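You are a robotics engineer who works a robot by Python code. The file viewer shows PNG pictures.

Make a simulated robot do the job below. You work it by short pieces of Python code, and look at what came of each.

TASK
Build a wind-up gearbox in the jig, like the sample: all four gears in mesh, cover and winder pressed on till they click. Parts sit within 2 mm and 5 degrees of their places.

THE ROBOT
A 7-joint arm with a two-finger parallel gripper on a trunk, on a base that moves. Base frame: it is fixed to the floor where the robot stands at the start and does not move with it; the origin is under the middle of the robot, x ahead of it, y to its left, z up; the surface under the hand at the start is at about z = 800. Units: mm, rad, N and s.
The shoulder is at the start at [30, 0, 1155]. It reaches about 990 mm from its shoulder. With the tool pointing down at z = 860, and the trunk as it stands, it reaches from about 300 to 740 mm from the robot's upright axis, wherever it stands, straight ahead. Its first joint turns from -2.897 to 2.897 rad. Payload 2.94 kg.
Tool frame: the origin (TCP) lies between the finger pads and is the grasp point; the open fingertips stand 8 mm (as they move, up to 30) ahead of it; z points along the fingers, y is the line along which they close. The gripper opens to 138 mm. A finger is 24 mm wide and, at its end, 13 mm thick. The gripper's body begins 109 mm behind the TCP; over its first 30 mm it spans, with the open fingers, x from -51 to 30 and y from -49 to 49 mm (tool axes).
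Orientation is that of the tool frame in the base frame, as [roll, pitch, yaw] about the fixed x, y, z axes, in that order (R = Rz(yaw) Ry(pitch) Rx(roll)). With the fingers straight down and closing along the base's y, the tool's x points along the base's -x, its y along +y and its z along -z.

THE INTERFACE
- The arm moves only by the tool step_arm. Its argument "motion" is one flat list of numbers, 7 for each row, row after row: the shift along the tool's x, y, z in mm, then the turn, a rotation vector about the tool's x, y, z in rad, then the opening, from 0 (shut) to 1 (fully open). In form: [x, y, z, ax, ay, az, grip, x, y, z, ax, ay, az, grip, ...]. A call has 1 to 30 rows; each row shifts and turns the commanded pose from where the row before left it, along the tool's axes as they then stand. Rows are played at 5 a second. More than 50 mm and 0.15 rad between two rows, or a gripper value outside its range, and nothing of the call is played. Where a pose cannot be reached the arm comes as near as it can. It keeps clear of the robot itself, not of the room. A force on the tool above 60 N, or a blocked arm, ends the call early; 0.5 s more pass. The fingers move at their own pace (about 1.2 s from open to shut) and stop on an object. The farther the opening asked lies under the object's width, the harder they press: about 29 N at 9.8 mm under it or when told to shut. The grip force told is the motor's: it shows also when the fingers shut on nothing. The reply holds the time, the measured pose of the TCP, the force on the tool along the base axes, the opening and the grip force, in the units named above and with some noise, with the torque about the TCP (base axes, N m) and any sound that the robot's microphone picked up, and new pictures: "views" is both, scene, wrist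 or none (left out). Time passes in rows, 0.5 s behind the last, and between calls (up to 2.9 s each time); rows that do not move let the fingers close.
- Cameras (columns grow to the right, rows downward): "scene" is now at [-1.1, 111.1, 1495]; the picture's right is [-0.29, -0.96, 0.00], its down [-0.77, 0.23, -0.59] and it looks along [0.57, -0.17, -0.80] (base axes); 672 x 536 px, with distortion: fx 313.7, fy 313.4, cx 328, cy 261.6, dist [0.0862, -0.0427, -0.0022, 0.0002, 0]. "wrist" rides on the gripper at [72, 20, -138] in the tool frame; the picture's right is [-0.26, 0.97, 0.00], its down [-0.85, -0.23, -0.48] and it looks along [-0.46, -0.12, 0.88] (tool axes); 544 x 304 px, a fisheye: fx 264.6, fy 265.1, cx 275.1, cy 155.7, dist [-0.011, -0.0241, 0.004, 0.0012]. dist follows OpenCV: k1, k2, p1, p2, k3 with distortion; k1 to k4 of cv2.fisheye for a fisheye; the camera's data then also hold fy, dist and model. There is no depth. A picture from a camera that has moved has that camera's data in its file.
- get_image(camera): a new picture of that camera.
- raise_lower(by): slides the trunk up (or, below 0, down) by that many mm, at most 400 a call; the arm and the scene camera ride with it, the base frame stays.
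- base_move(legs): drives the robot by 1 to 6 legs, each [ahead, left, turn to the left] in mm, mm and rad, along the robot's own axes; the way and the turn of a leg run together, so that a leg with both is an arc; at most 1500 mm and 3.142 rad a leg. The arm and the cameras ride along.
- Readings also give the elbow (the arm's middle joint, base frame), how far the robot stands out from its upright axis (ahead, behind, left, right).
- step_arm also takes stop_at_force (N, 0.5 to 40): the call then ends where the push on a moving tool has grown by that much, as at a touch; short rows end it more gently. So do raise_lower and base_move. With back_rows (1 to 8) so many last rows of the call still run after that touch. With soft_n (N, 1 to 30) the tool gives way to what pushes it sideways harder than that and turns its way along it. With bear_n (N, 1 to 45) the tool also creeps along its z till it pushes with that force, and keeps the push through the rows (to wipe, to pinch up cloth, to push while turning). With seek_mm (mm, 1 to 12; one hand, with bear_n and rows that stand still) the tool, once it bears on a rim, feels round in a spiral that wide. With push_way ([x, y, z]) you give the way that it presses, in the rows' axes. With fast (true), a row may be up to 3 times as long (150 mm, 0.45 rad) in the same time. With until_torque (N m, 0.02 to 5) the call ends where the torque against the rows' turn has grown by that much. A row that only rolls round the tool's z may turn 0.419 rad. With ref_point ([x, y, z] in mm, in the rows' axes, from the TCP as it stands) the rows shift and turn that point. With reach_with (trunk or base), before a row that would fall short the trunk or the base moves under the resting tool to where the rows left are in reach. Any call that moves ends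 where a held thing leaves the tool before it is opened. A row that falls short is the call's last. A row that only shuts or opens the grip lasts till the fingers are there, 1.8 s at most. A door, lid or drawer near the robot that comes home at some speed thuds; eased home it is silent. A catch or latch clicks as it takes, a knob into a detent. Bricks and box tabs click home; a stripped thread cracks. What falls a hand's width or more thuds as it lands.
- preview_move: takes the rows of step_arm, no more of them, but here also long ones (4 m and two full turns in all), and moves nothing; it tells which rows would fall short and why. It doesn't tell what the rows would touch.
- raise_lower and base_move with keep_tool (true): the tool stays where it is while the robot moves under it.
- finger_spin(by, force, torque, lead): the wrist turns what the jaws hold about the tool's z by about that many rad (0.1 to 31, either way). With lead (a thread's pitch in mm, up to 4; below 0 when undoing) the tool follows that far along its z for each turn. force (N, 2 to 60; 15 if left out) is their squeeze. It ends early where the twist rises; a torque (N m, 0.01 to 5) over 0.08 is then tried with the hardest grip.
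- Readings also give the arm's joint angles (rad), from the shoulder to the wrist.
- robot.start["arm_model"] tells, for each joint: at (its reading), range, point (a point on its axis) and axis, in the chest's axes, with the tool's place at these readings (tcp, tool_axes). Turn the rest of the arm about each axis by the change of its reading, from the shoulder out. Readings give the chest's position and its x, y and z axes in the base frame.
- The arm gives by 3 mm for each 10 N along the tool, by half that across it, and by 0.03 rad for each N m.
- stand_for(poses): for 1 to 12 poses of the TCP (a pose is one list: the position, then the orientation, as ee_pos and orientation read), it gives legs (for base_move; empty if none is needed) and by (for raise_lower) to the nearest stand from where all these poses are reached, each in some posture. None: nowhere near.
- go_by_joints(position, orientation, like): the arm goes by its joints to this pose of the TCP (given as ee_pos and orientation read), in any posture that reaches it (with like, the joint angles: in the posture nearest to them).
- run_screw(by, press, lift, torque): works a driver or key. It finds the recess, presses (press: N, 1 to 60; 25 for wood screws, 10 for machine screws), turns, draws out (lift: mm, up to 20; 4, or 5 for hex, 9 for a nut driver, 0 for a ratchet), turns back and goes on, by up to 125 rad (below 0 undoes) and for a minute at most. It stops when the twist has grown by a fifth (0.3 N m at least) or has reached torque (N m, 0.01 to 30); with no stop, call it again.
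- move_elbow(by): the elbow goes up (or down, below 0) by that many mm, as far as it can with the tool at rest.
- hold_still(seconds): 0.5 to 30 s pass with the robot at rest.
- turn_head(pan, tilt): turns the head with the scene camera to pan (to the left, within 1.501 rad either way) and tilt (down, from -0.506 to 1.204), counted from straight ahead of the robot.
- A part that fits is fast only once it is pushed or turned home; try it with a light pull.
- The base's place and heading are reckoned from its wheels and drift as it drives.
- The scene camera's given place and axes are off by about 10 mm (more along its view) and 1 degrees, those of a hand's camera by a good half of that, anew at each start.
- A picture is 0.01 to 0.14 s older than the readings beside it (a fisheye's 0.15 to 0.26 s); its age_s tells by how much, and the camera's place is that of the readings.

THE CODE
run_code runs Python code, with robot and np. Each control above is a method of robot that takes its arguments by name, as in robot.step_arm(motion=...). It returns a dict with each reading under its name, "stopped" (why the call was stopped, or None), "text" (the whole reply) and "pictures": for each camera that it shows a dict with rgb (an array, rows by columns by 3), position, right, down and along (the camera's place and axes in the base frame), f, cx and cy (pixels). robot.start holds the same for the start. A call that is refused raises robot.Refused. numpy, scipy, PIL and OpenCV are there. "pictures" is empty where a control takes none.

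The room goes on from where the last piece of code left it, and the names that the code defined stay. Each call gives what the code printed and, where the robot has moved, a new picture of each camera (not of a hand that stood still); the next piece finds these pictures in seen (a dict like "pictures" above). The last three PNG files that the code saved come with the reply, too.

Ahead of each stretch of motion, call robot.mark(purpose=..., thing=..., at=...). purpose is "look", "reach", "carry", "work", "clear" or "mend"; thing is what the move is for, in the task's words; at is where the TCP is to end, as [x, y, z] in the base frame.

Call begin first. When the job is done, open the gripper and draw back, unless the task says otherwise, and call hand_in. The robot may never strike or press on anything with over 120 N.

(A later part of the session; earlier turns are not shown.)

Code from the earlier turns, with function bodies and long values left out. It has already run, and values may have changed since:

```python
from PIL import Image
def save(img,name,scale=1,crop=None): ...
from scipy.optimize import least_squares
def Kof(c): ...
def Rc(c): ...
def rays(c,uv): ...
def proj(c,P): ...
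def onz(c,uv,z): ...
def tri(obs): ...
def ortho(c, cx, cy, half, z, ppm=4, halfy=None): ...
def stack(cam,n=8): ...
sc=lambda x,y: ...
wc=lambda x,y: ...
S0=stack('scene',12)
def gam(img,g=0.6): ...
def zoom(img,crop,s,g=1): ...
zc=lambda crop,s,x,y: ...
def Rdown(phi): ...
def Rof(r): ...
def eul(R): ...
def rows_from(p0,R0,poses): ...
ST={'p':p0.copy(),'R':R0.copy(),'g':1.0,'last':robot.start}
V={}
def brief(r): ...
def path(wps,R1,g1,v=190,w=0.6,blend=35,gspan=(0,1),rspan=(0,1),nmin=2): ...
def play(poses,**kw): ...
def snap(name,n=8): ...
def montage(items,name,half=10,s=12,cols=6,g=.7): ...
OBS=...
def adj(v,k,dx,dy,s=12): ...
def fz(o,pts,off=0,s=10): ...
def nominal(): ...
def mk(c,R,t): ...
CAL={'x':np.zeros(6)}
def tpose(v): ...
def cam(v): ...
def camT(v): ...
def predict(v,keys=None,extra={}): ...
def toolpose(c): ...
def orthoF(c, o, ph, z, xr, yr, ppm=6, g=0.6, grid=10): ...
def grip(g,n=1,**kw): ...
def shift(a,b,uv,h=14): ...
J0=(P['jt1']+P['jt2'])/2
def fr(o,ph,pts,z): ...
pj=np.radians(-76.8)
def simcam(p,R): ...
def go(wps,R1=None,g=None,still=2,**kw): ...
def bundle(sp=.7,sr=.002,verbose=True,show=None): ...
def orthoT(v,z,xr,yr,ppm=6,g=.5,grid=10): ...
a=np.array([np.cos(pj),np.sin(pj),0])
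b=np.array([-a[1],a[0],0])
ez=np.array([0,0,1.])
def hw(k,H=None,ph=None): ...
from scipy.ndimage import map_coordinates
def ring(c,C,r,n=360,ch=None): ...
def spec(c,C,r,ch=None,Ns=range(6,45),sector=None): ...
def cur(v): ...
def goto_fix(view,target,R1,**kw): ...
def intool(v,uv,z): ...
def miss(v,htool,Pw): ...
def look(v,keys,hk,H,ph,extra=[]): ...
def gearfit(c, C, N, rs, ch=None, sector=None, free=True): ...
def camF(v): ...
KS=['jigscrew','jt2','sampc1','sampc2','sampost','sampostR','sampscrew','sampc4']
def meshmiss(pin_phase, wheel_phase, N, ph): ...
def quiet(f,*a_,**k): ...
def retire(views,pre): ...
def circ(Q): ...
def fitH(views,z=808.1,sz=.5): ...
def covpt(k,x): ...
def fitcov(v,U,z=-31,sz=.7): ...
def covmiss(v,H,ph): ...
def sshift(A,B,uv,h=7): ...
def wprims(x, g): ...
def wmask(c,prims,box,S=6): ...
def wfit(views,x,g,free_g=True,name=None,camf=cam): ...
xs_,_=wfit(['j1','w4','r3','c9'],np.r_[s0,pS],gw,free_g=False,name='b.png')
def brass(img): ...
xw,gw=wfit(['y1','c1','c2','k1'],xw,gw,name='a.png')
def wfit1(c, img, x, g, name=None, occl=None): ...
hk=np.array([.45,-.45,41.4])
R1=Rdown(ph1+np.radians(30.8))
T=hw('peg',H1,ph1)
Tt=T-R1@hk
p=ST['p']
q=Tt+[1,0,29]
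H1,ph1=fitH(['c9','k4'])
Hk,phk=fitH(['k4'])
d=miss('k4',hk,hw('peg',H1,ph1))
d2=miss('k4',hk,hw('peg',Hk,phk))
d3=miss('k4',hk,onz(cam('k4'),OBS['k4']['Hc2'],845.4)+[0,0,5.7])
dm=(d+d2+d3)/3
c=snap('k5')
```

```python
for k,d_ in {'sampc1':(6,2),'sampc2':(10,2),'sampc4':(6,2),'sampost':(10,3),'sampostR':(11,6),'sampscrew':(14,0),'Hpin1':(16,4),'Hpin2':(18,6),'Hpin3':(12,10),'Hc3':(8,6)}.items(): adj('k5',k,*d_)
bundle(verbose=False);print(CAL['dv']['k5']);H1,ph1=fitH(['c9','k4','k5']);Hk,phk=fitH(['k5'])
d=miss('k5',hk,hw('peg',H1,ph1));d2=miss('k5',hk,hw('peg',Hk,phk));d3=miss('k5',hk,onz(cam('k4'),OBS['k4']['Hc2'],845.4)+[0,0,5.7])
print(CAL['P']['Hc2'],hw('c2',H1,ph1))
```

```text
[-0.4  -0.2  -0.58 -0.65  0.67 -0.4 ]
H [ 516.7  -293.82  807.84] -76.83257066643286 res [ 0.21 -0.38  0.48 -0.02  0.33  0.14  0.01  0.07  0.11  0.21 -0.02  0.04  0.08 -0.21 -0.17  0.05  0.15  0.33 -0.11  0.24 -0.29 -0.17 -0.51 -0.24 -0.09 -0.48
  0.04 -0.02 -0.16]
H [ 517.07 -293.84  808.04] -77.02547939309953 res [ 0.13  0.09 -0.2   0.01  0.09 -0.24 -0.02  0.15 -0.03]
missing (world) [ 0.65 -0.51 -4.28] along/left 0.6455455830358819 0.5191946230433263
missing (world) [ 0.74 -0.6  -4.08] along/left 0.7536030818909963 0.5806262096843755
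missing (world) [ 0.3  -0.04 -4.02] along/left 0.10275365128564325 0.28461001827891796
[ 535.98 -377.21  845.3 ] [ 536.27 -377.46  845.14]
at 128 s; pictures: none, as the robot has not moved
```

```python
robot.mark(purpose='work',thing='press the winder on till it clicks',at=[536.5,-377,887])
q=ST['p']+[.4,-.28,0]
ps=[(q-z*ez,ST['R'],0) for z in (1.5,3,4.2,5.4,6.6,7.8,9,10.2,11.4,12.6,13.8,15,16.2,17.4)]
r=play(ps,stop_at_force=10)
c=snap('k6')
look('k6',KS,['pin1','pin2','pin3','c3'],H1,ph1)
Image.fromarray(np.hstack([zoom(V[v]['rgb'],(240,95,310,180),9,.7) for v in ['k5','k6']])).save('c.png')
```

```text
t 131.5 pos [535.7, -377.4, 887.5] ori [3.14, 0.01, 2.345] F [0.1, -0.3, 2.4] M [-0.01, -0.01, 0.02] w 4.1 gf 26.8 stopped stopped in row 14: the force on the tool changed by as much as was asked; the commanded pose now lies on the row's line, as far along as the tool got
  | joints allow a turn about the tool's z of: [3.316, -3.665] | heard: snap | stopped in row 14: the force on the tool changed by as much as was asked; the commanded pose now lies on the row's line, as far along as the tool got
  err [-0.69 -0.7   8.15] rot mrad [-6.06 -8.11  5.13]
k6 cam in tool [  71.26   20.34 -138.49] along [-456.92 -125.88  880.61]
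at 131 s; pictures: scene, wrist, a.png, c.png
```

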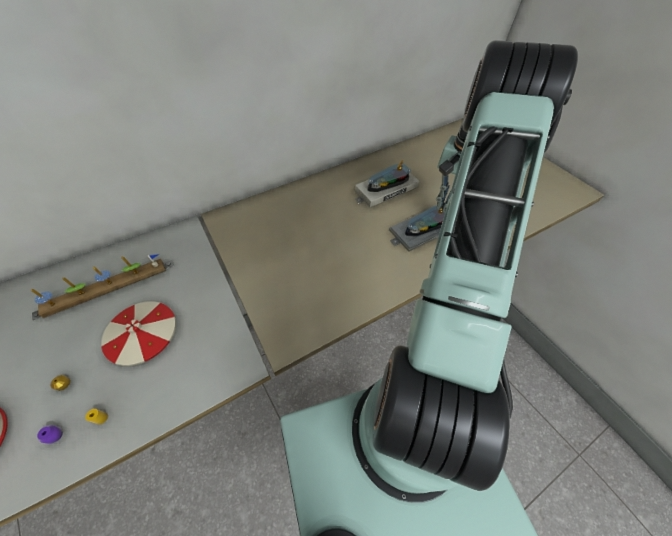

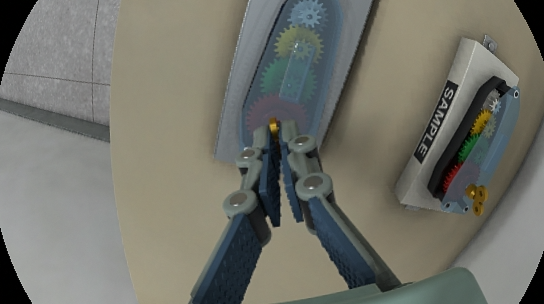

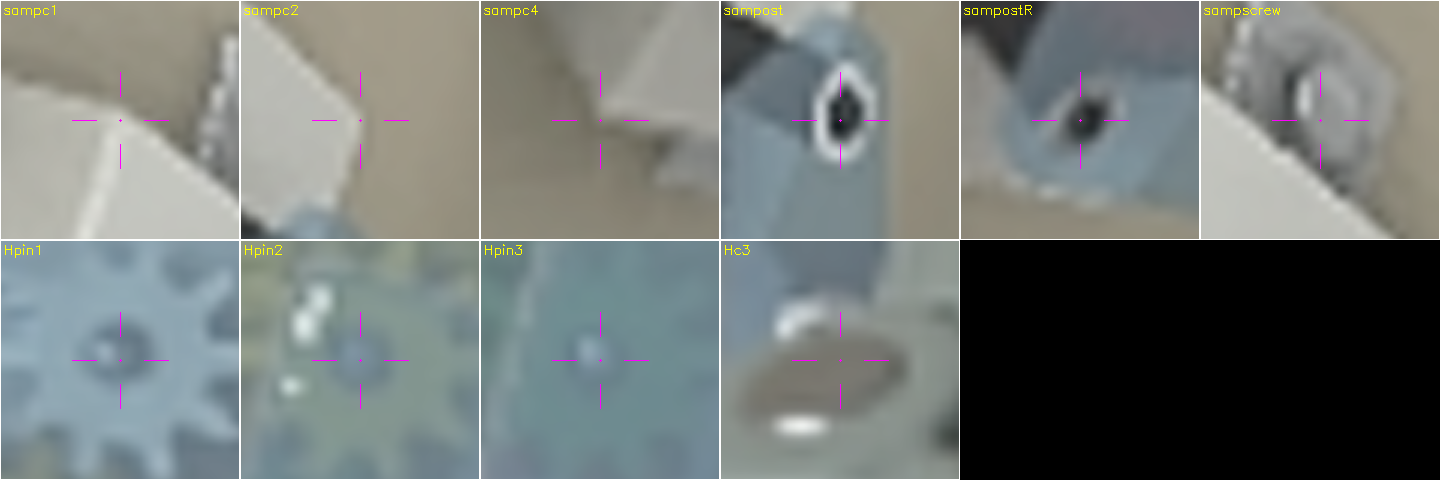

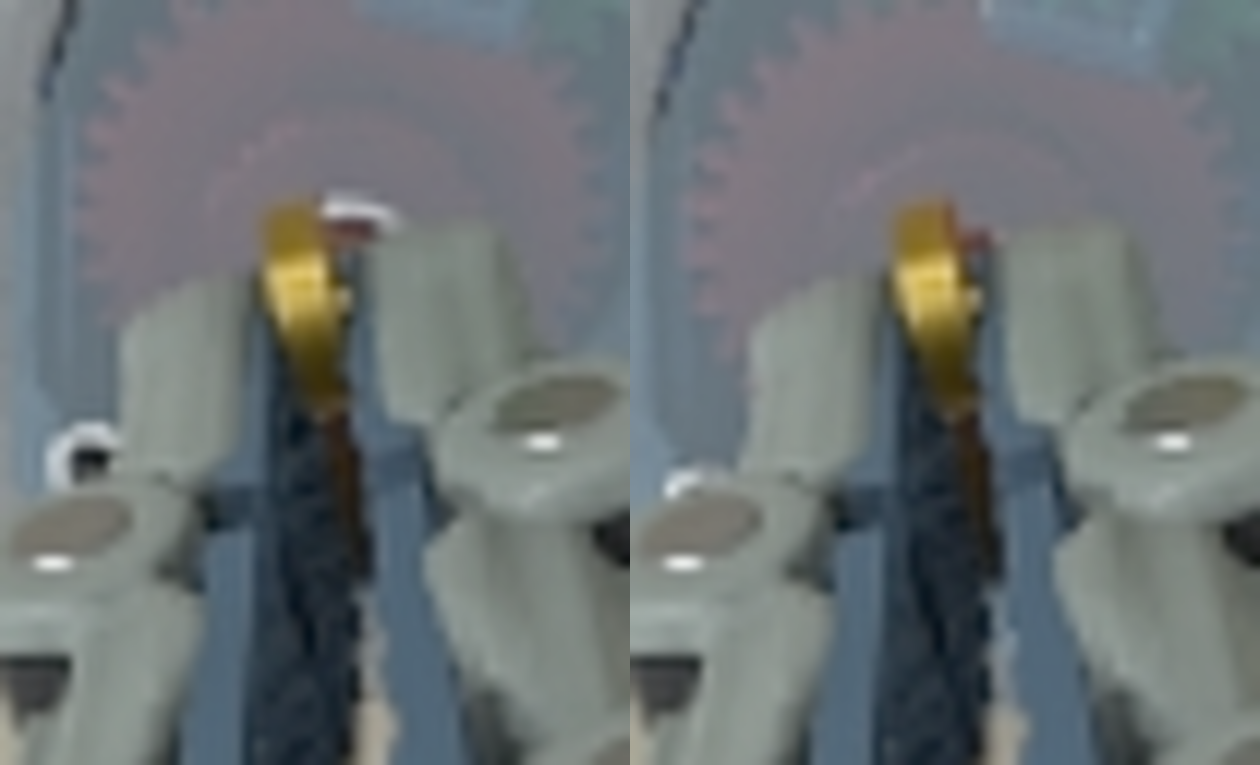

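```python
robot.mark(purpose='work',thing='check the winder with a light pull',at=[535.7,-377.4,889.5])
p6=ST['p'].copy()
play([(p6+z*ez,ST['R'],0) for z in (1.5,3,4,4,4)])
c=snap('k7')
for n,uv in [('winder',(273,123)),('red teeth left',(250,116)),('red teeth right',(303,113)),('white gear',OBS['k6']['Hpin1']),('green hub',OBS['k6']['Hpin3']),('sample',OBS['k6']['sampostR'])]:
    print(n,sshift(V['k6'],V['k7'],uv,6))
Image.fromarray(np.hstack([zoom(V[v]['rgb'],(240,80,315,165),9,1.) for v in ['k6','k7']])).save('c.png')
```

```text
t 132.6 pos [535.3, -377.3, 890.0] ori [3.14, 0.008, 2.345] F [0.7, 0.7, -0.9] M [0.01, -0.02, 0.0] w 4.1 gf 26.4 stopped None
  | mean force: [-0.25, 0.27, -0.78] | joints allow a turn about the tool's z of: [3.316, -3.665]
  err [-0.4  0.1 -1.5] rot mrad [-4.62 -6.72  5.13]
k7 cam in tool [  71.18   20.55 -137.94] along [-458.61 -125.38  879.7 ]
winder [0.01 0.06]
red teeth left None
red teeth right None
white gear [-0.63  0.15]
green hub None
sample [-1.3  -0.56]
at 133 s; pictures: scene, wrist, c.png
```

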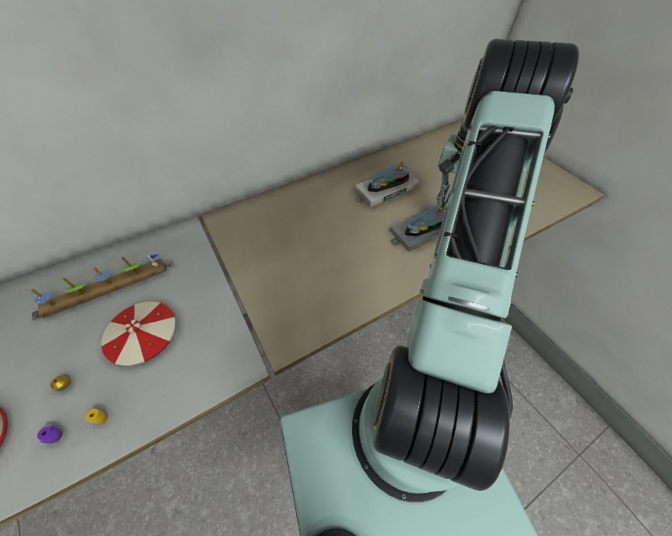

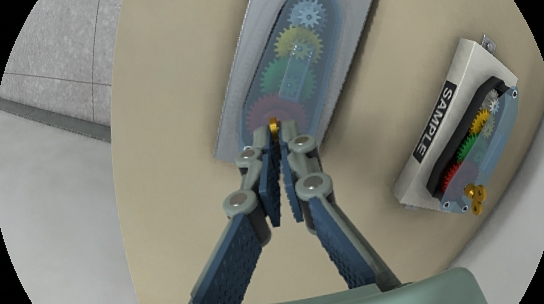

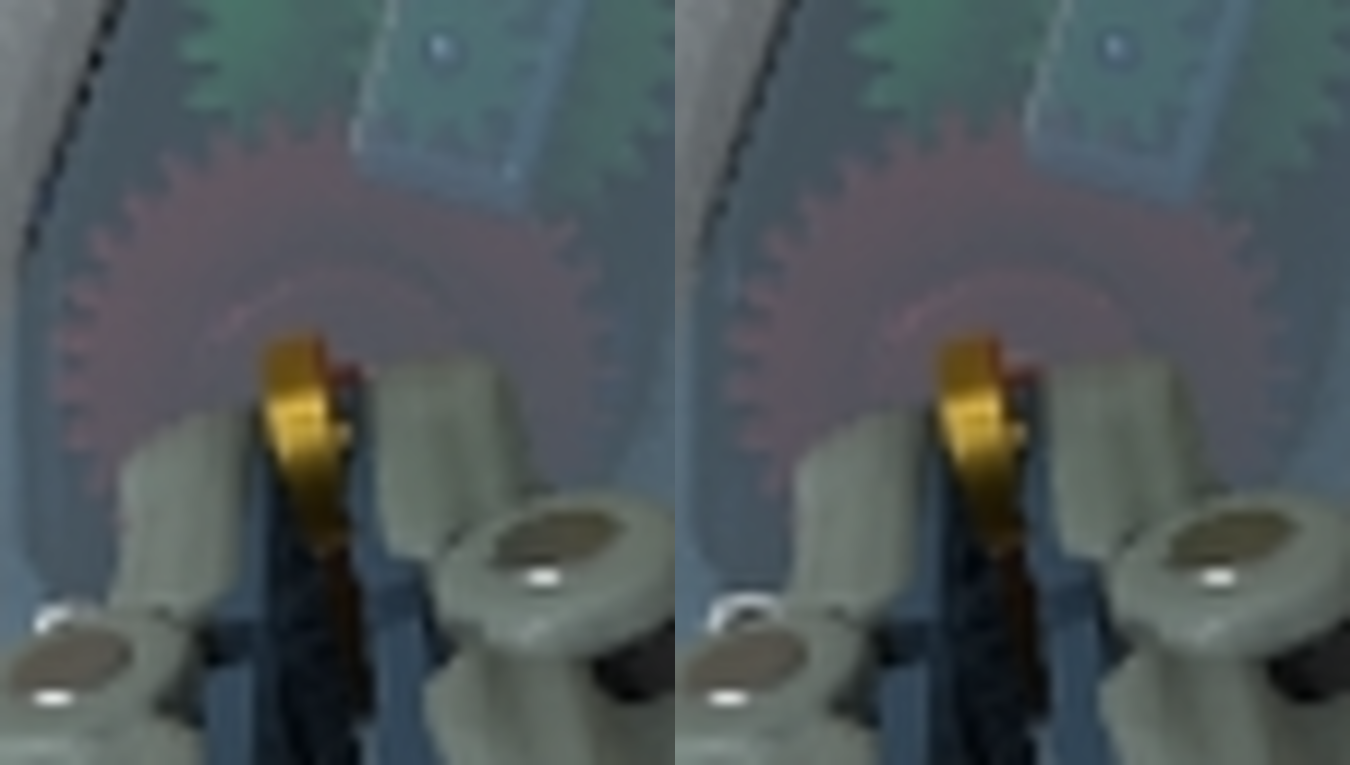

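```python
def cshift(A,B,box,ch):
    x0,y0,x1,y1=box;fa=A['rgb'].astype(float)@np.array(ch,float);fb=B['rgb'].astype(float)@np.array(ch,float)
    Yg,Xg=np.mgrid[y0:y1,x0:x1];ra=fa[y0:y1,x0:x1];ra=ra-ra.mean()
    def f(p):
        q=map_coordinates(fb,[Yg+p[1],Xg+p[0]],order=3);return ((q-q.mean())*p[2]-ra).ravel()
    return least_squares(f,[0,0,1]).x
for n,box,ch in [('red left',(244,100,262,124),(1,-1,0)),('red top',(256,89,278,103),(1,-1,0)),('red right',(297,103,312,126),(1,-1,0)),('green left',(257,72,270,92),(-1,1,0)),('rib end',(276,93,300,106),(0,0,1)),('stern ring',(241,143,253,149),(1,1,1))]:
    print(n,cshift(V['k6'],V['k7'],box,ch))
Pq=hw('pin4',H1,ph1)+[0,0,-6];c=cam('k6');print('a point that stays would shift by',proj(c,Pq-2*ez)-proj(c,Pq))
```

```text
red left [0.15 0.06 1.06]
red top [ 0.06 -0.12  1.02]
red right [-0.12 -0.23  1.02]
green left [-0.   -0.32  1.05]
rib end [-0.29 -0.75  1.05]
stern ring [ 0.54 -1.35  0.86]
a point that stays would shift by [-0.05 -0.95]
at 133 s; pictures: none, as the robot has not moved
```

```python
robot.mark(purpose='work',thing='seat the winder and red gear again',at=[535.7,-377.4,887.3])
p8=ST['p'].copy()
r=play([(p8-z*ez,ST['R'],0) for z in (1.5,3,4.2,5.4,6.6,7.8,9,10.2,11.4)],stop_at_force=7)
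p=ST['p'].copy();R=ST['R']
robot.mark(purpose='clear',thing='winder',at=[float(x) for x in p+[-18,30,95]])
play([(p+.8*ez,R,.07),(p+1.6*ez,R,.15),(p+3*ez,R,.22),(p+12*ez,R,.3),(p+30*ez,R,.42),(p+52*ez+[-2,4,0],R,.55),(p+73*ez+[-8,14,0],R,.68),(p+88*ez+[-14,24,0],R,.8),(p+95*ez+[-18,30,0],R,.9),(p+95*ez+[-18,30,0],R,1),(p+95*ez+[-18,30,0],R,1)])
c=snap('f1',12);save(c['rgb'],'b.png',3)
look('f1',KS,['c1','pin1','pin2','c3','c4'],H1,ph1)
Image.fromarray(zoom(c['rgb'],(240,20,480,200),6,.8)).save('c.png')
```

```text
t 134.5 pos [535.5, -376.8, 887.3] ori [3.14, 0.008, 2.345] F [0.0, 0.6, 2.9] M [0.01, 0.03, -0.02] w 4.1 gf 27.1 stopped stopped in row 7: the force on the tool changed by as much as was asked; the commanded pose now lies on the row's line, as far along as the tool got
  | joints allow a turn about the tool's z of: [3.316, -3.665] | stopped in row 7: the force on the tool changed by as much as was asked; the commanded pose now lies on the row's line, as far along as the tool got
  err [-0.2  0.6  7.2] rot mrad [-4.62 -6.72  5.13]
t 137.5 pos [517.2, -346.2, 980.6] ori [3.139, -0.001, 2.337] F [-0.2, -0.3, -0.2] M [-0.03, -0.01, 0.02] w 138.1 gf 0.1 stopped None
  | mean force: [-0.12, 0.3, 0.15] | joints allow a turn about the tool's z of: [3.316, -3.665]
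  err [-0.3  0.6 -1.7] rot mrad [ 2.52 -1.17 -2.88]
f1 cam in tool [  70.01   18.33 -140.48] along [-459.12 -125.17  879.52]
at 137 s; pictures: scene, wrist, b.png, a.png, c.png
```

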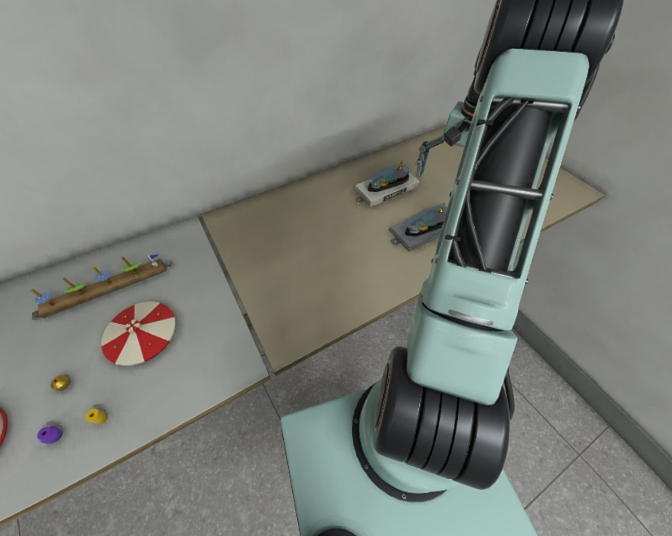

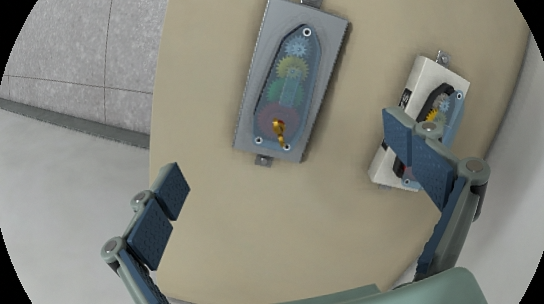

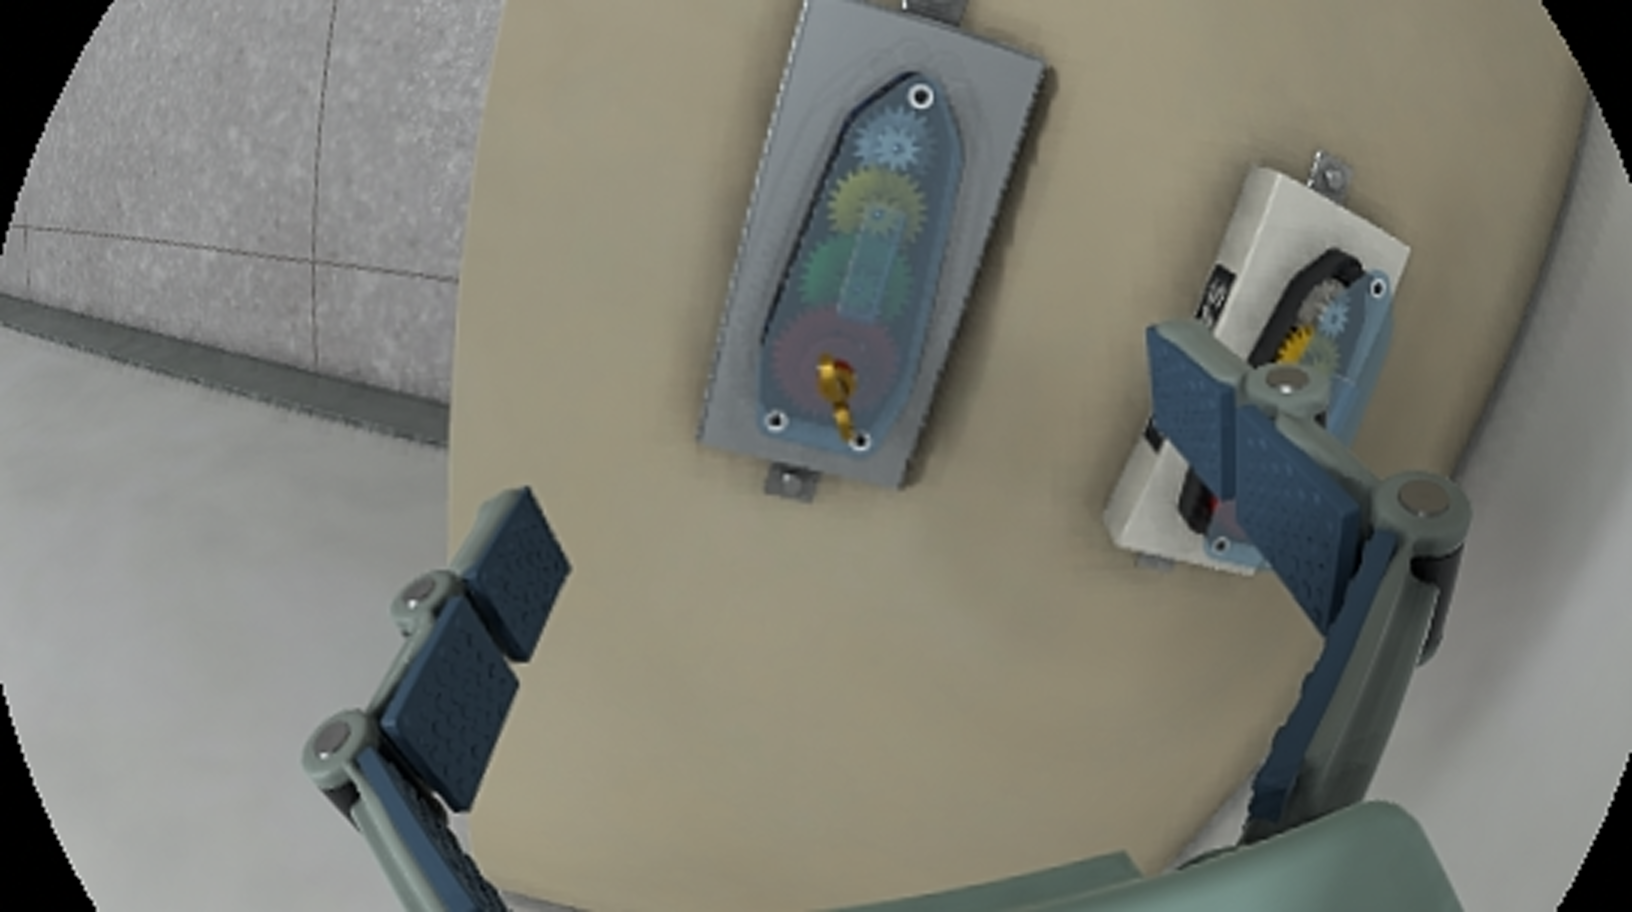

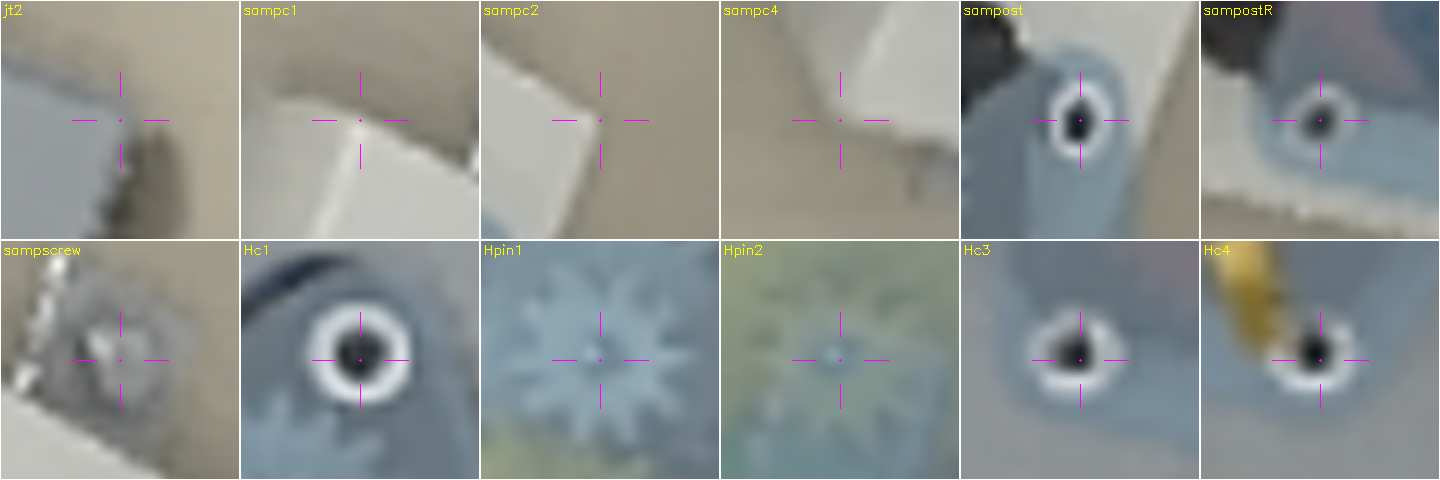

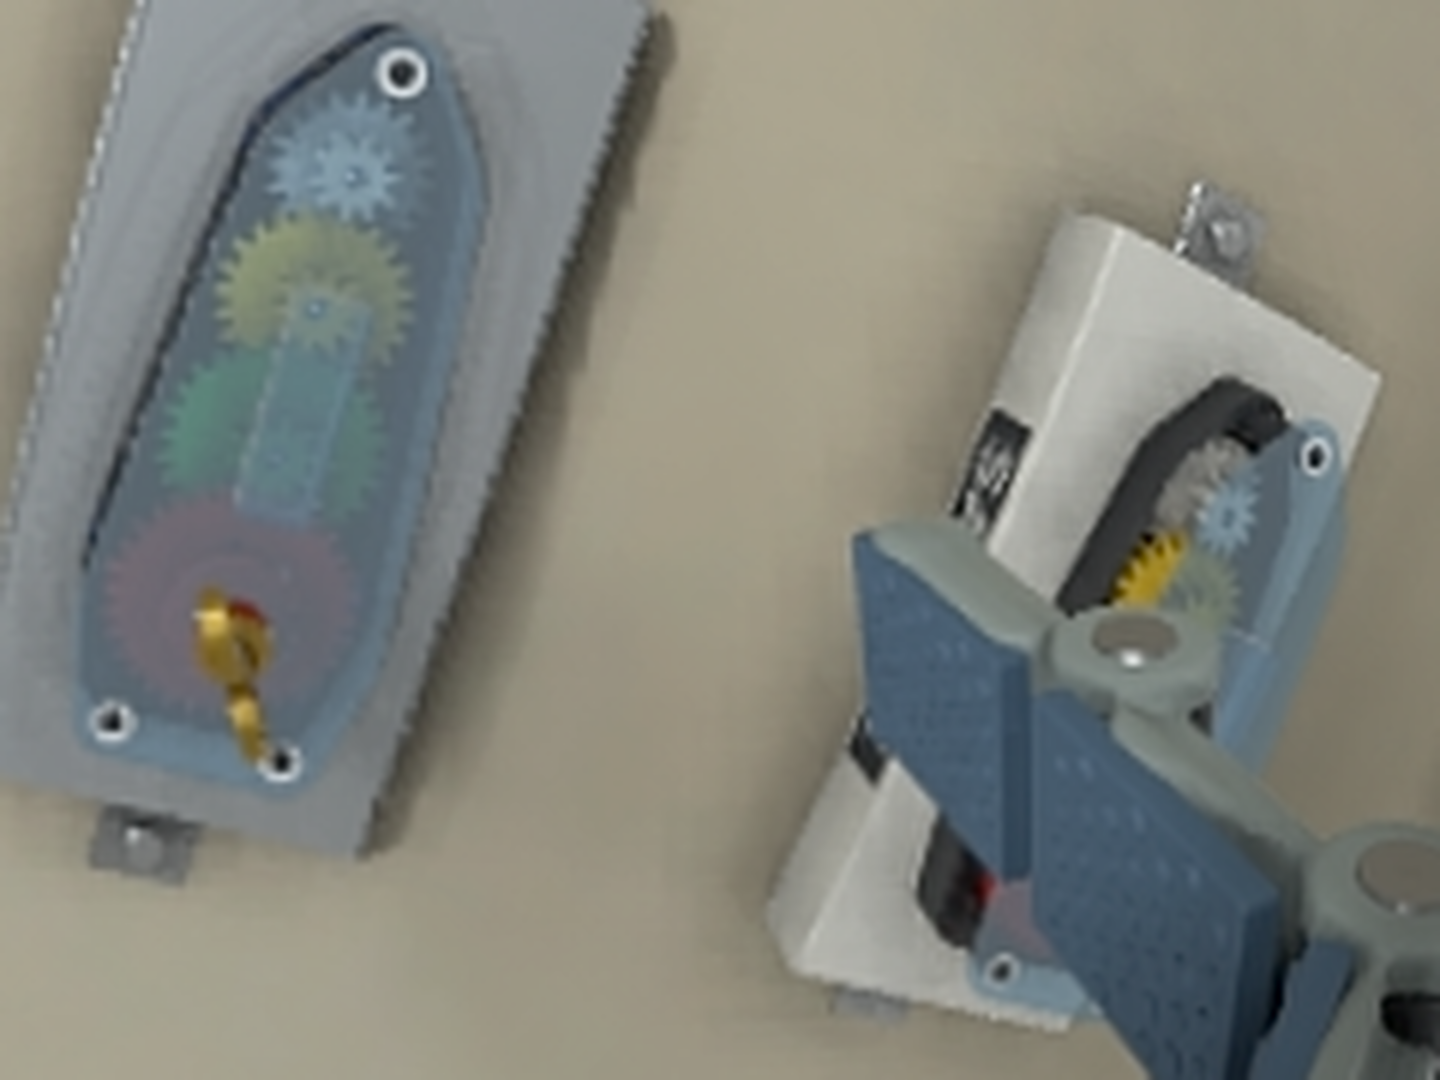

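```python
for k,d_ in {'sampc1':(0,0),'sampc2':(-2,0),'sampost':(-2,0),'sampostR':(0,0),'sampscrew':(2,0),'Hc1':(0,-6),'Hpin1':(-1,-3),'Hpin2':(0,-3),'Hc3':(-3,-4),'Hc4':(-5,-6)}.items(): adj('f1',k,*d_)
OBS['f1'].pop('jt2');OBS.pop('k6')
bundle(verbose=False);P=CAL['P']
print({k:P[k] for k in ['Hc1','Hc2','Hc3','Hc4','Hpin1','Hpin2']})
Hf,phf=fitH(['f1'])
e=Hf-np.r_[J0[:2],0];print('first axle in jig frame',e@a,e@b,'heading diff',np.degrees(phf-pj))
xf=wfit1(cam('f1'),V['f1']['rgb'],np.r_[hw('c2',Hf,phf)[:2],846.2,phf+np.radians(30.8)],gw,'a.png');print('shaft',hw('peg',Hf,phf),'wings to axis',np.degrees(xf[3]-phf))
xs2,_=wfit(['j1','w4','r3','c9','k4','k5'],xs_,gw,free_g=False);print('sample winder above cover',xs2[2]-(P['sampost'][2]+P['sampostR'][2])/2,'mine',887.3-41.1-np.mean([P[k][2] for k in ['Hc1','Hc3','Hc4']]))
S1=stack('scene',8);Image.fromarray(np.hstack([S0['rgb'],S1['rgb']])).save('b.png')
```

```text
{'Hc1': array([ 511.49, -272.54,  846.63]), 'Hc2': array([ 535.95, -377.33,  844.95]), 'Hc3': array([ 525.1 , -405.02,  844.89]), 'Hc4': array([ 558.31, -397.51,  844.17]), 'Hpin1': array([ 516.57, -293.82,  824.95]), 'Hpin2': array([ 522.81, -318.82,  826.73])}
H [ 516.6  -293.62  807.99] -76.94420324108009 res [ 0.05 -0.12 -0.1  -0.12  0.02  0.11 -0.07 -0.05  0.11  0.2  -0.06]
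first axle in jig frame 49.01863472928864 -0.16128572839596403 heading diff -0.14420324108009833
winder [ 536.31 -377.57  846.2 ] -46.8802625469355
shaft [ 536.05 -377.5   850.99] wings to axis 30.0639406941446
winder [ 731.09 -330.87  862.36] -45.663913830288024 shape [ 7.1   6.17  8.85 18.74  7.86  3.81] rms 0.079
sample winder above cover 2.122355542350533 mine 0.9720057236102093
at 137 s; pictures: a.png, b.png
```

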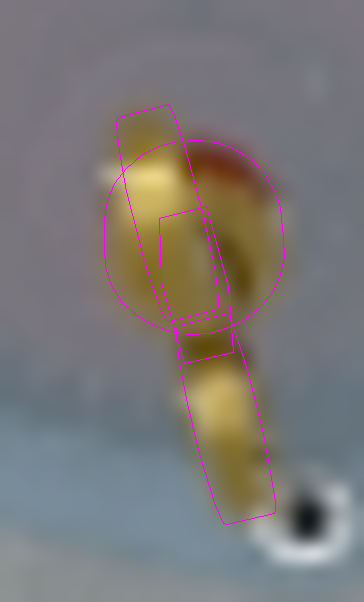

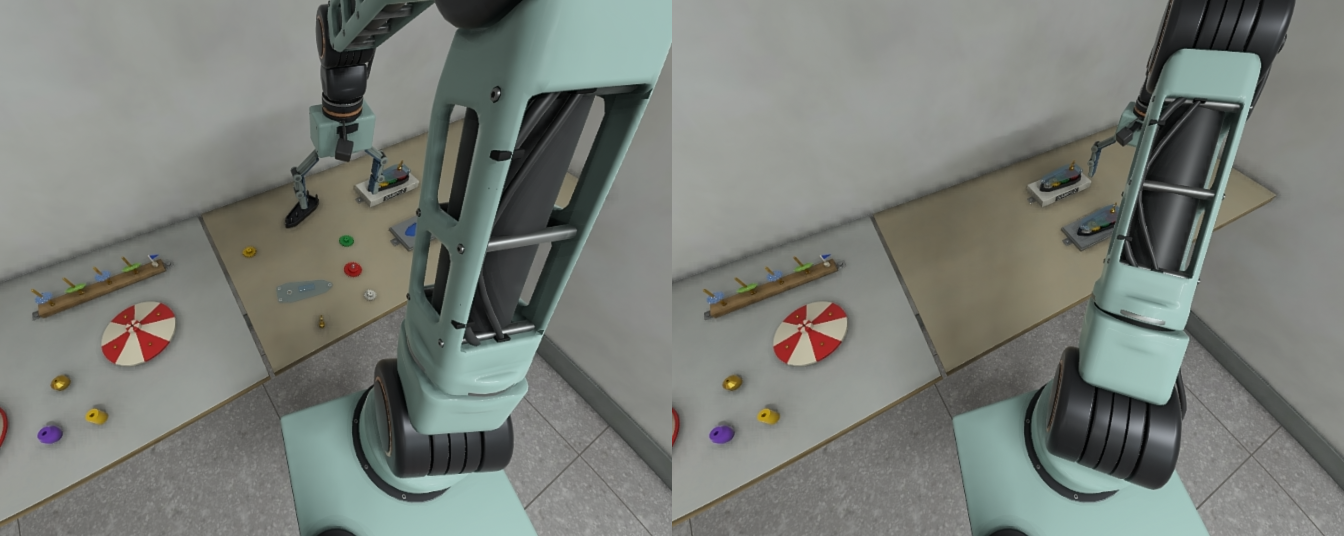

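Request:
hand_in()

```text
Handed in.
```

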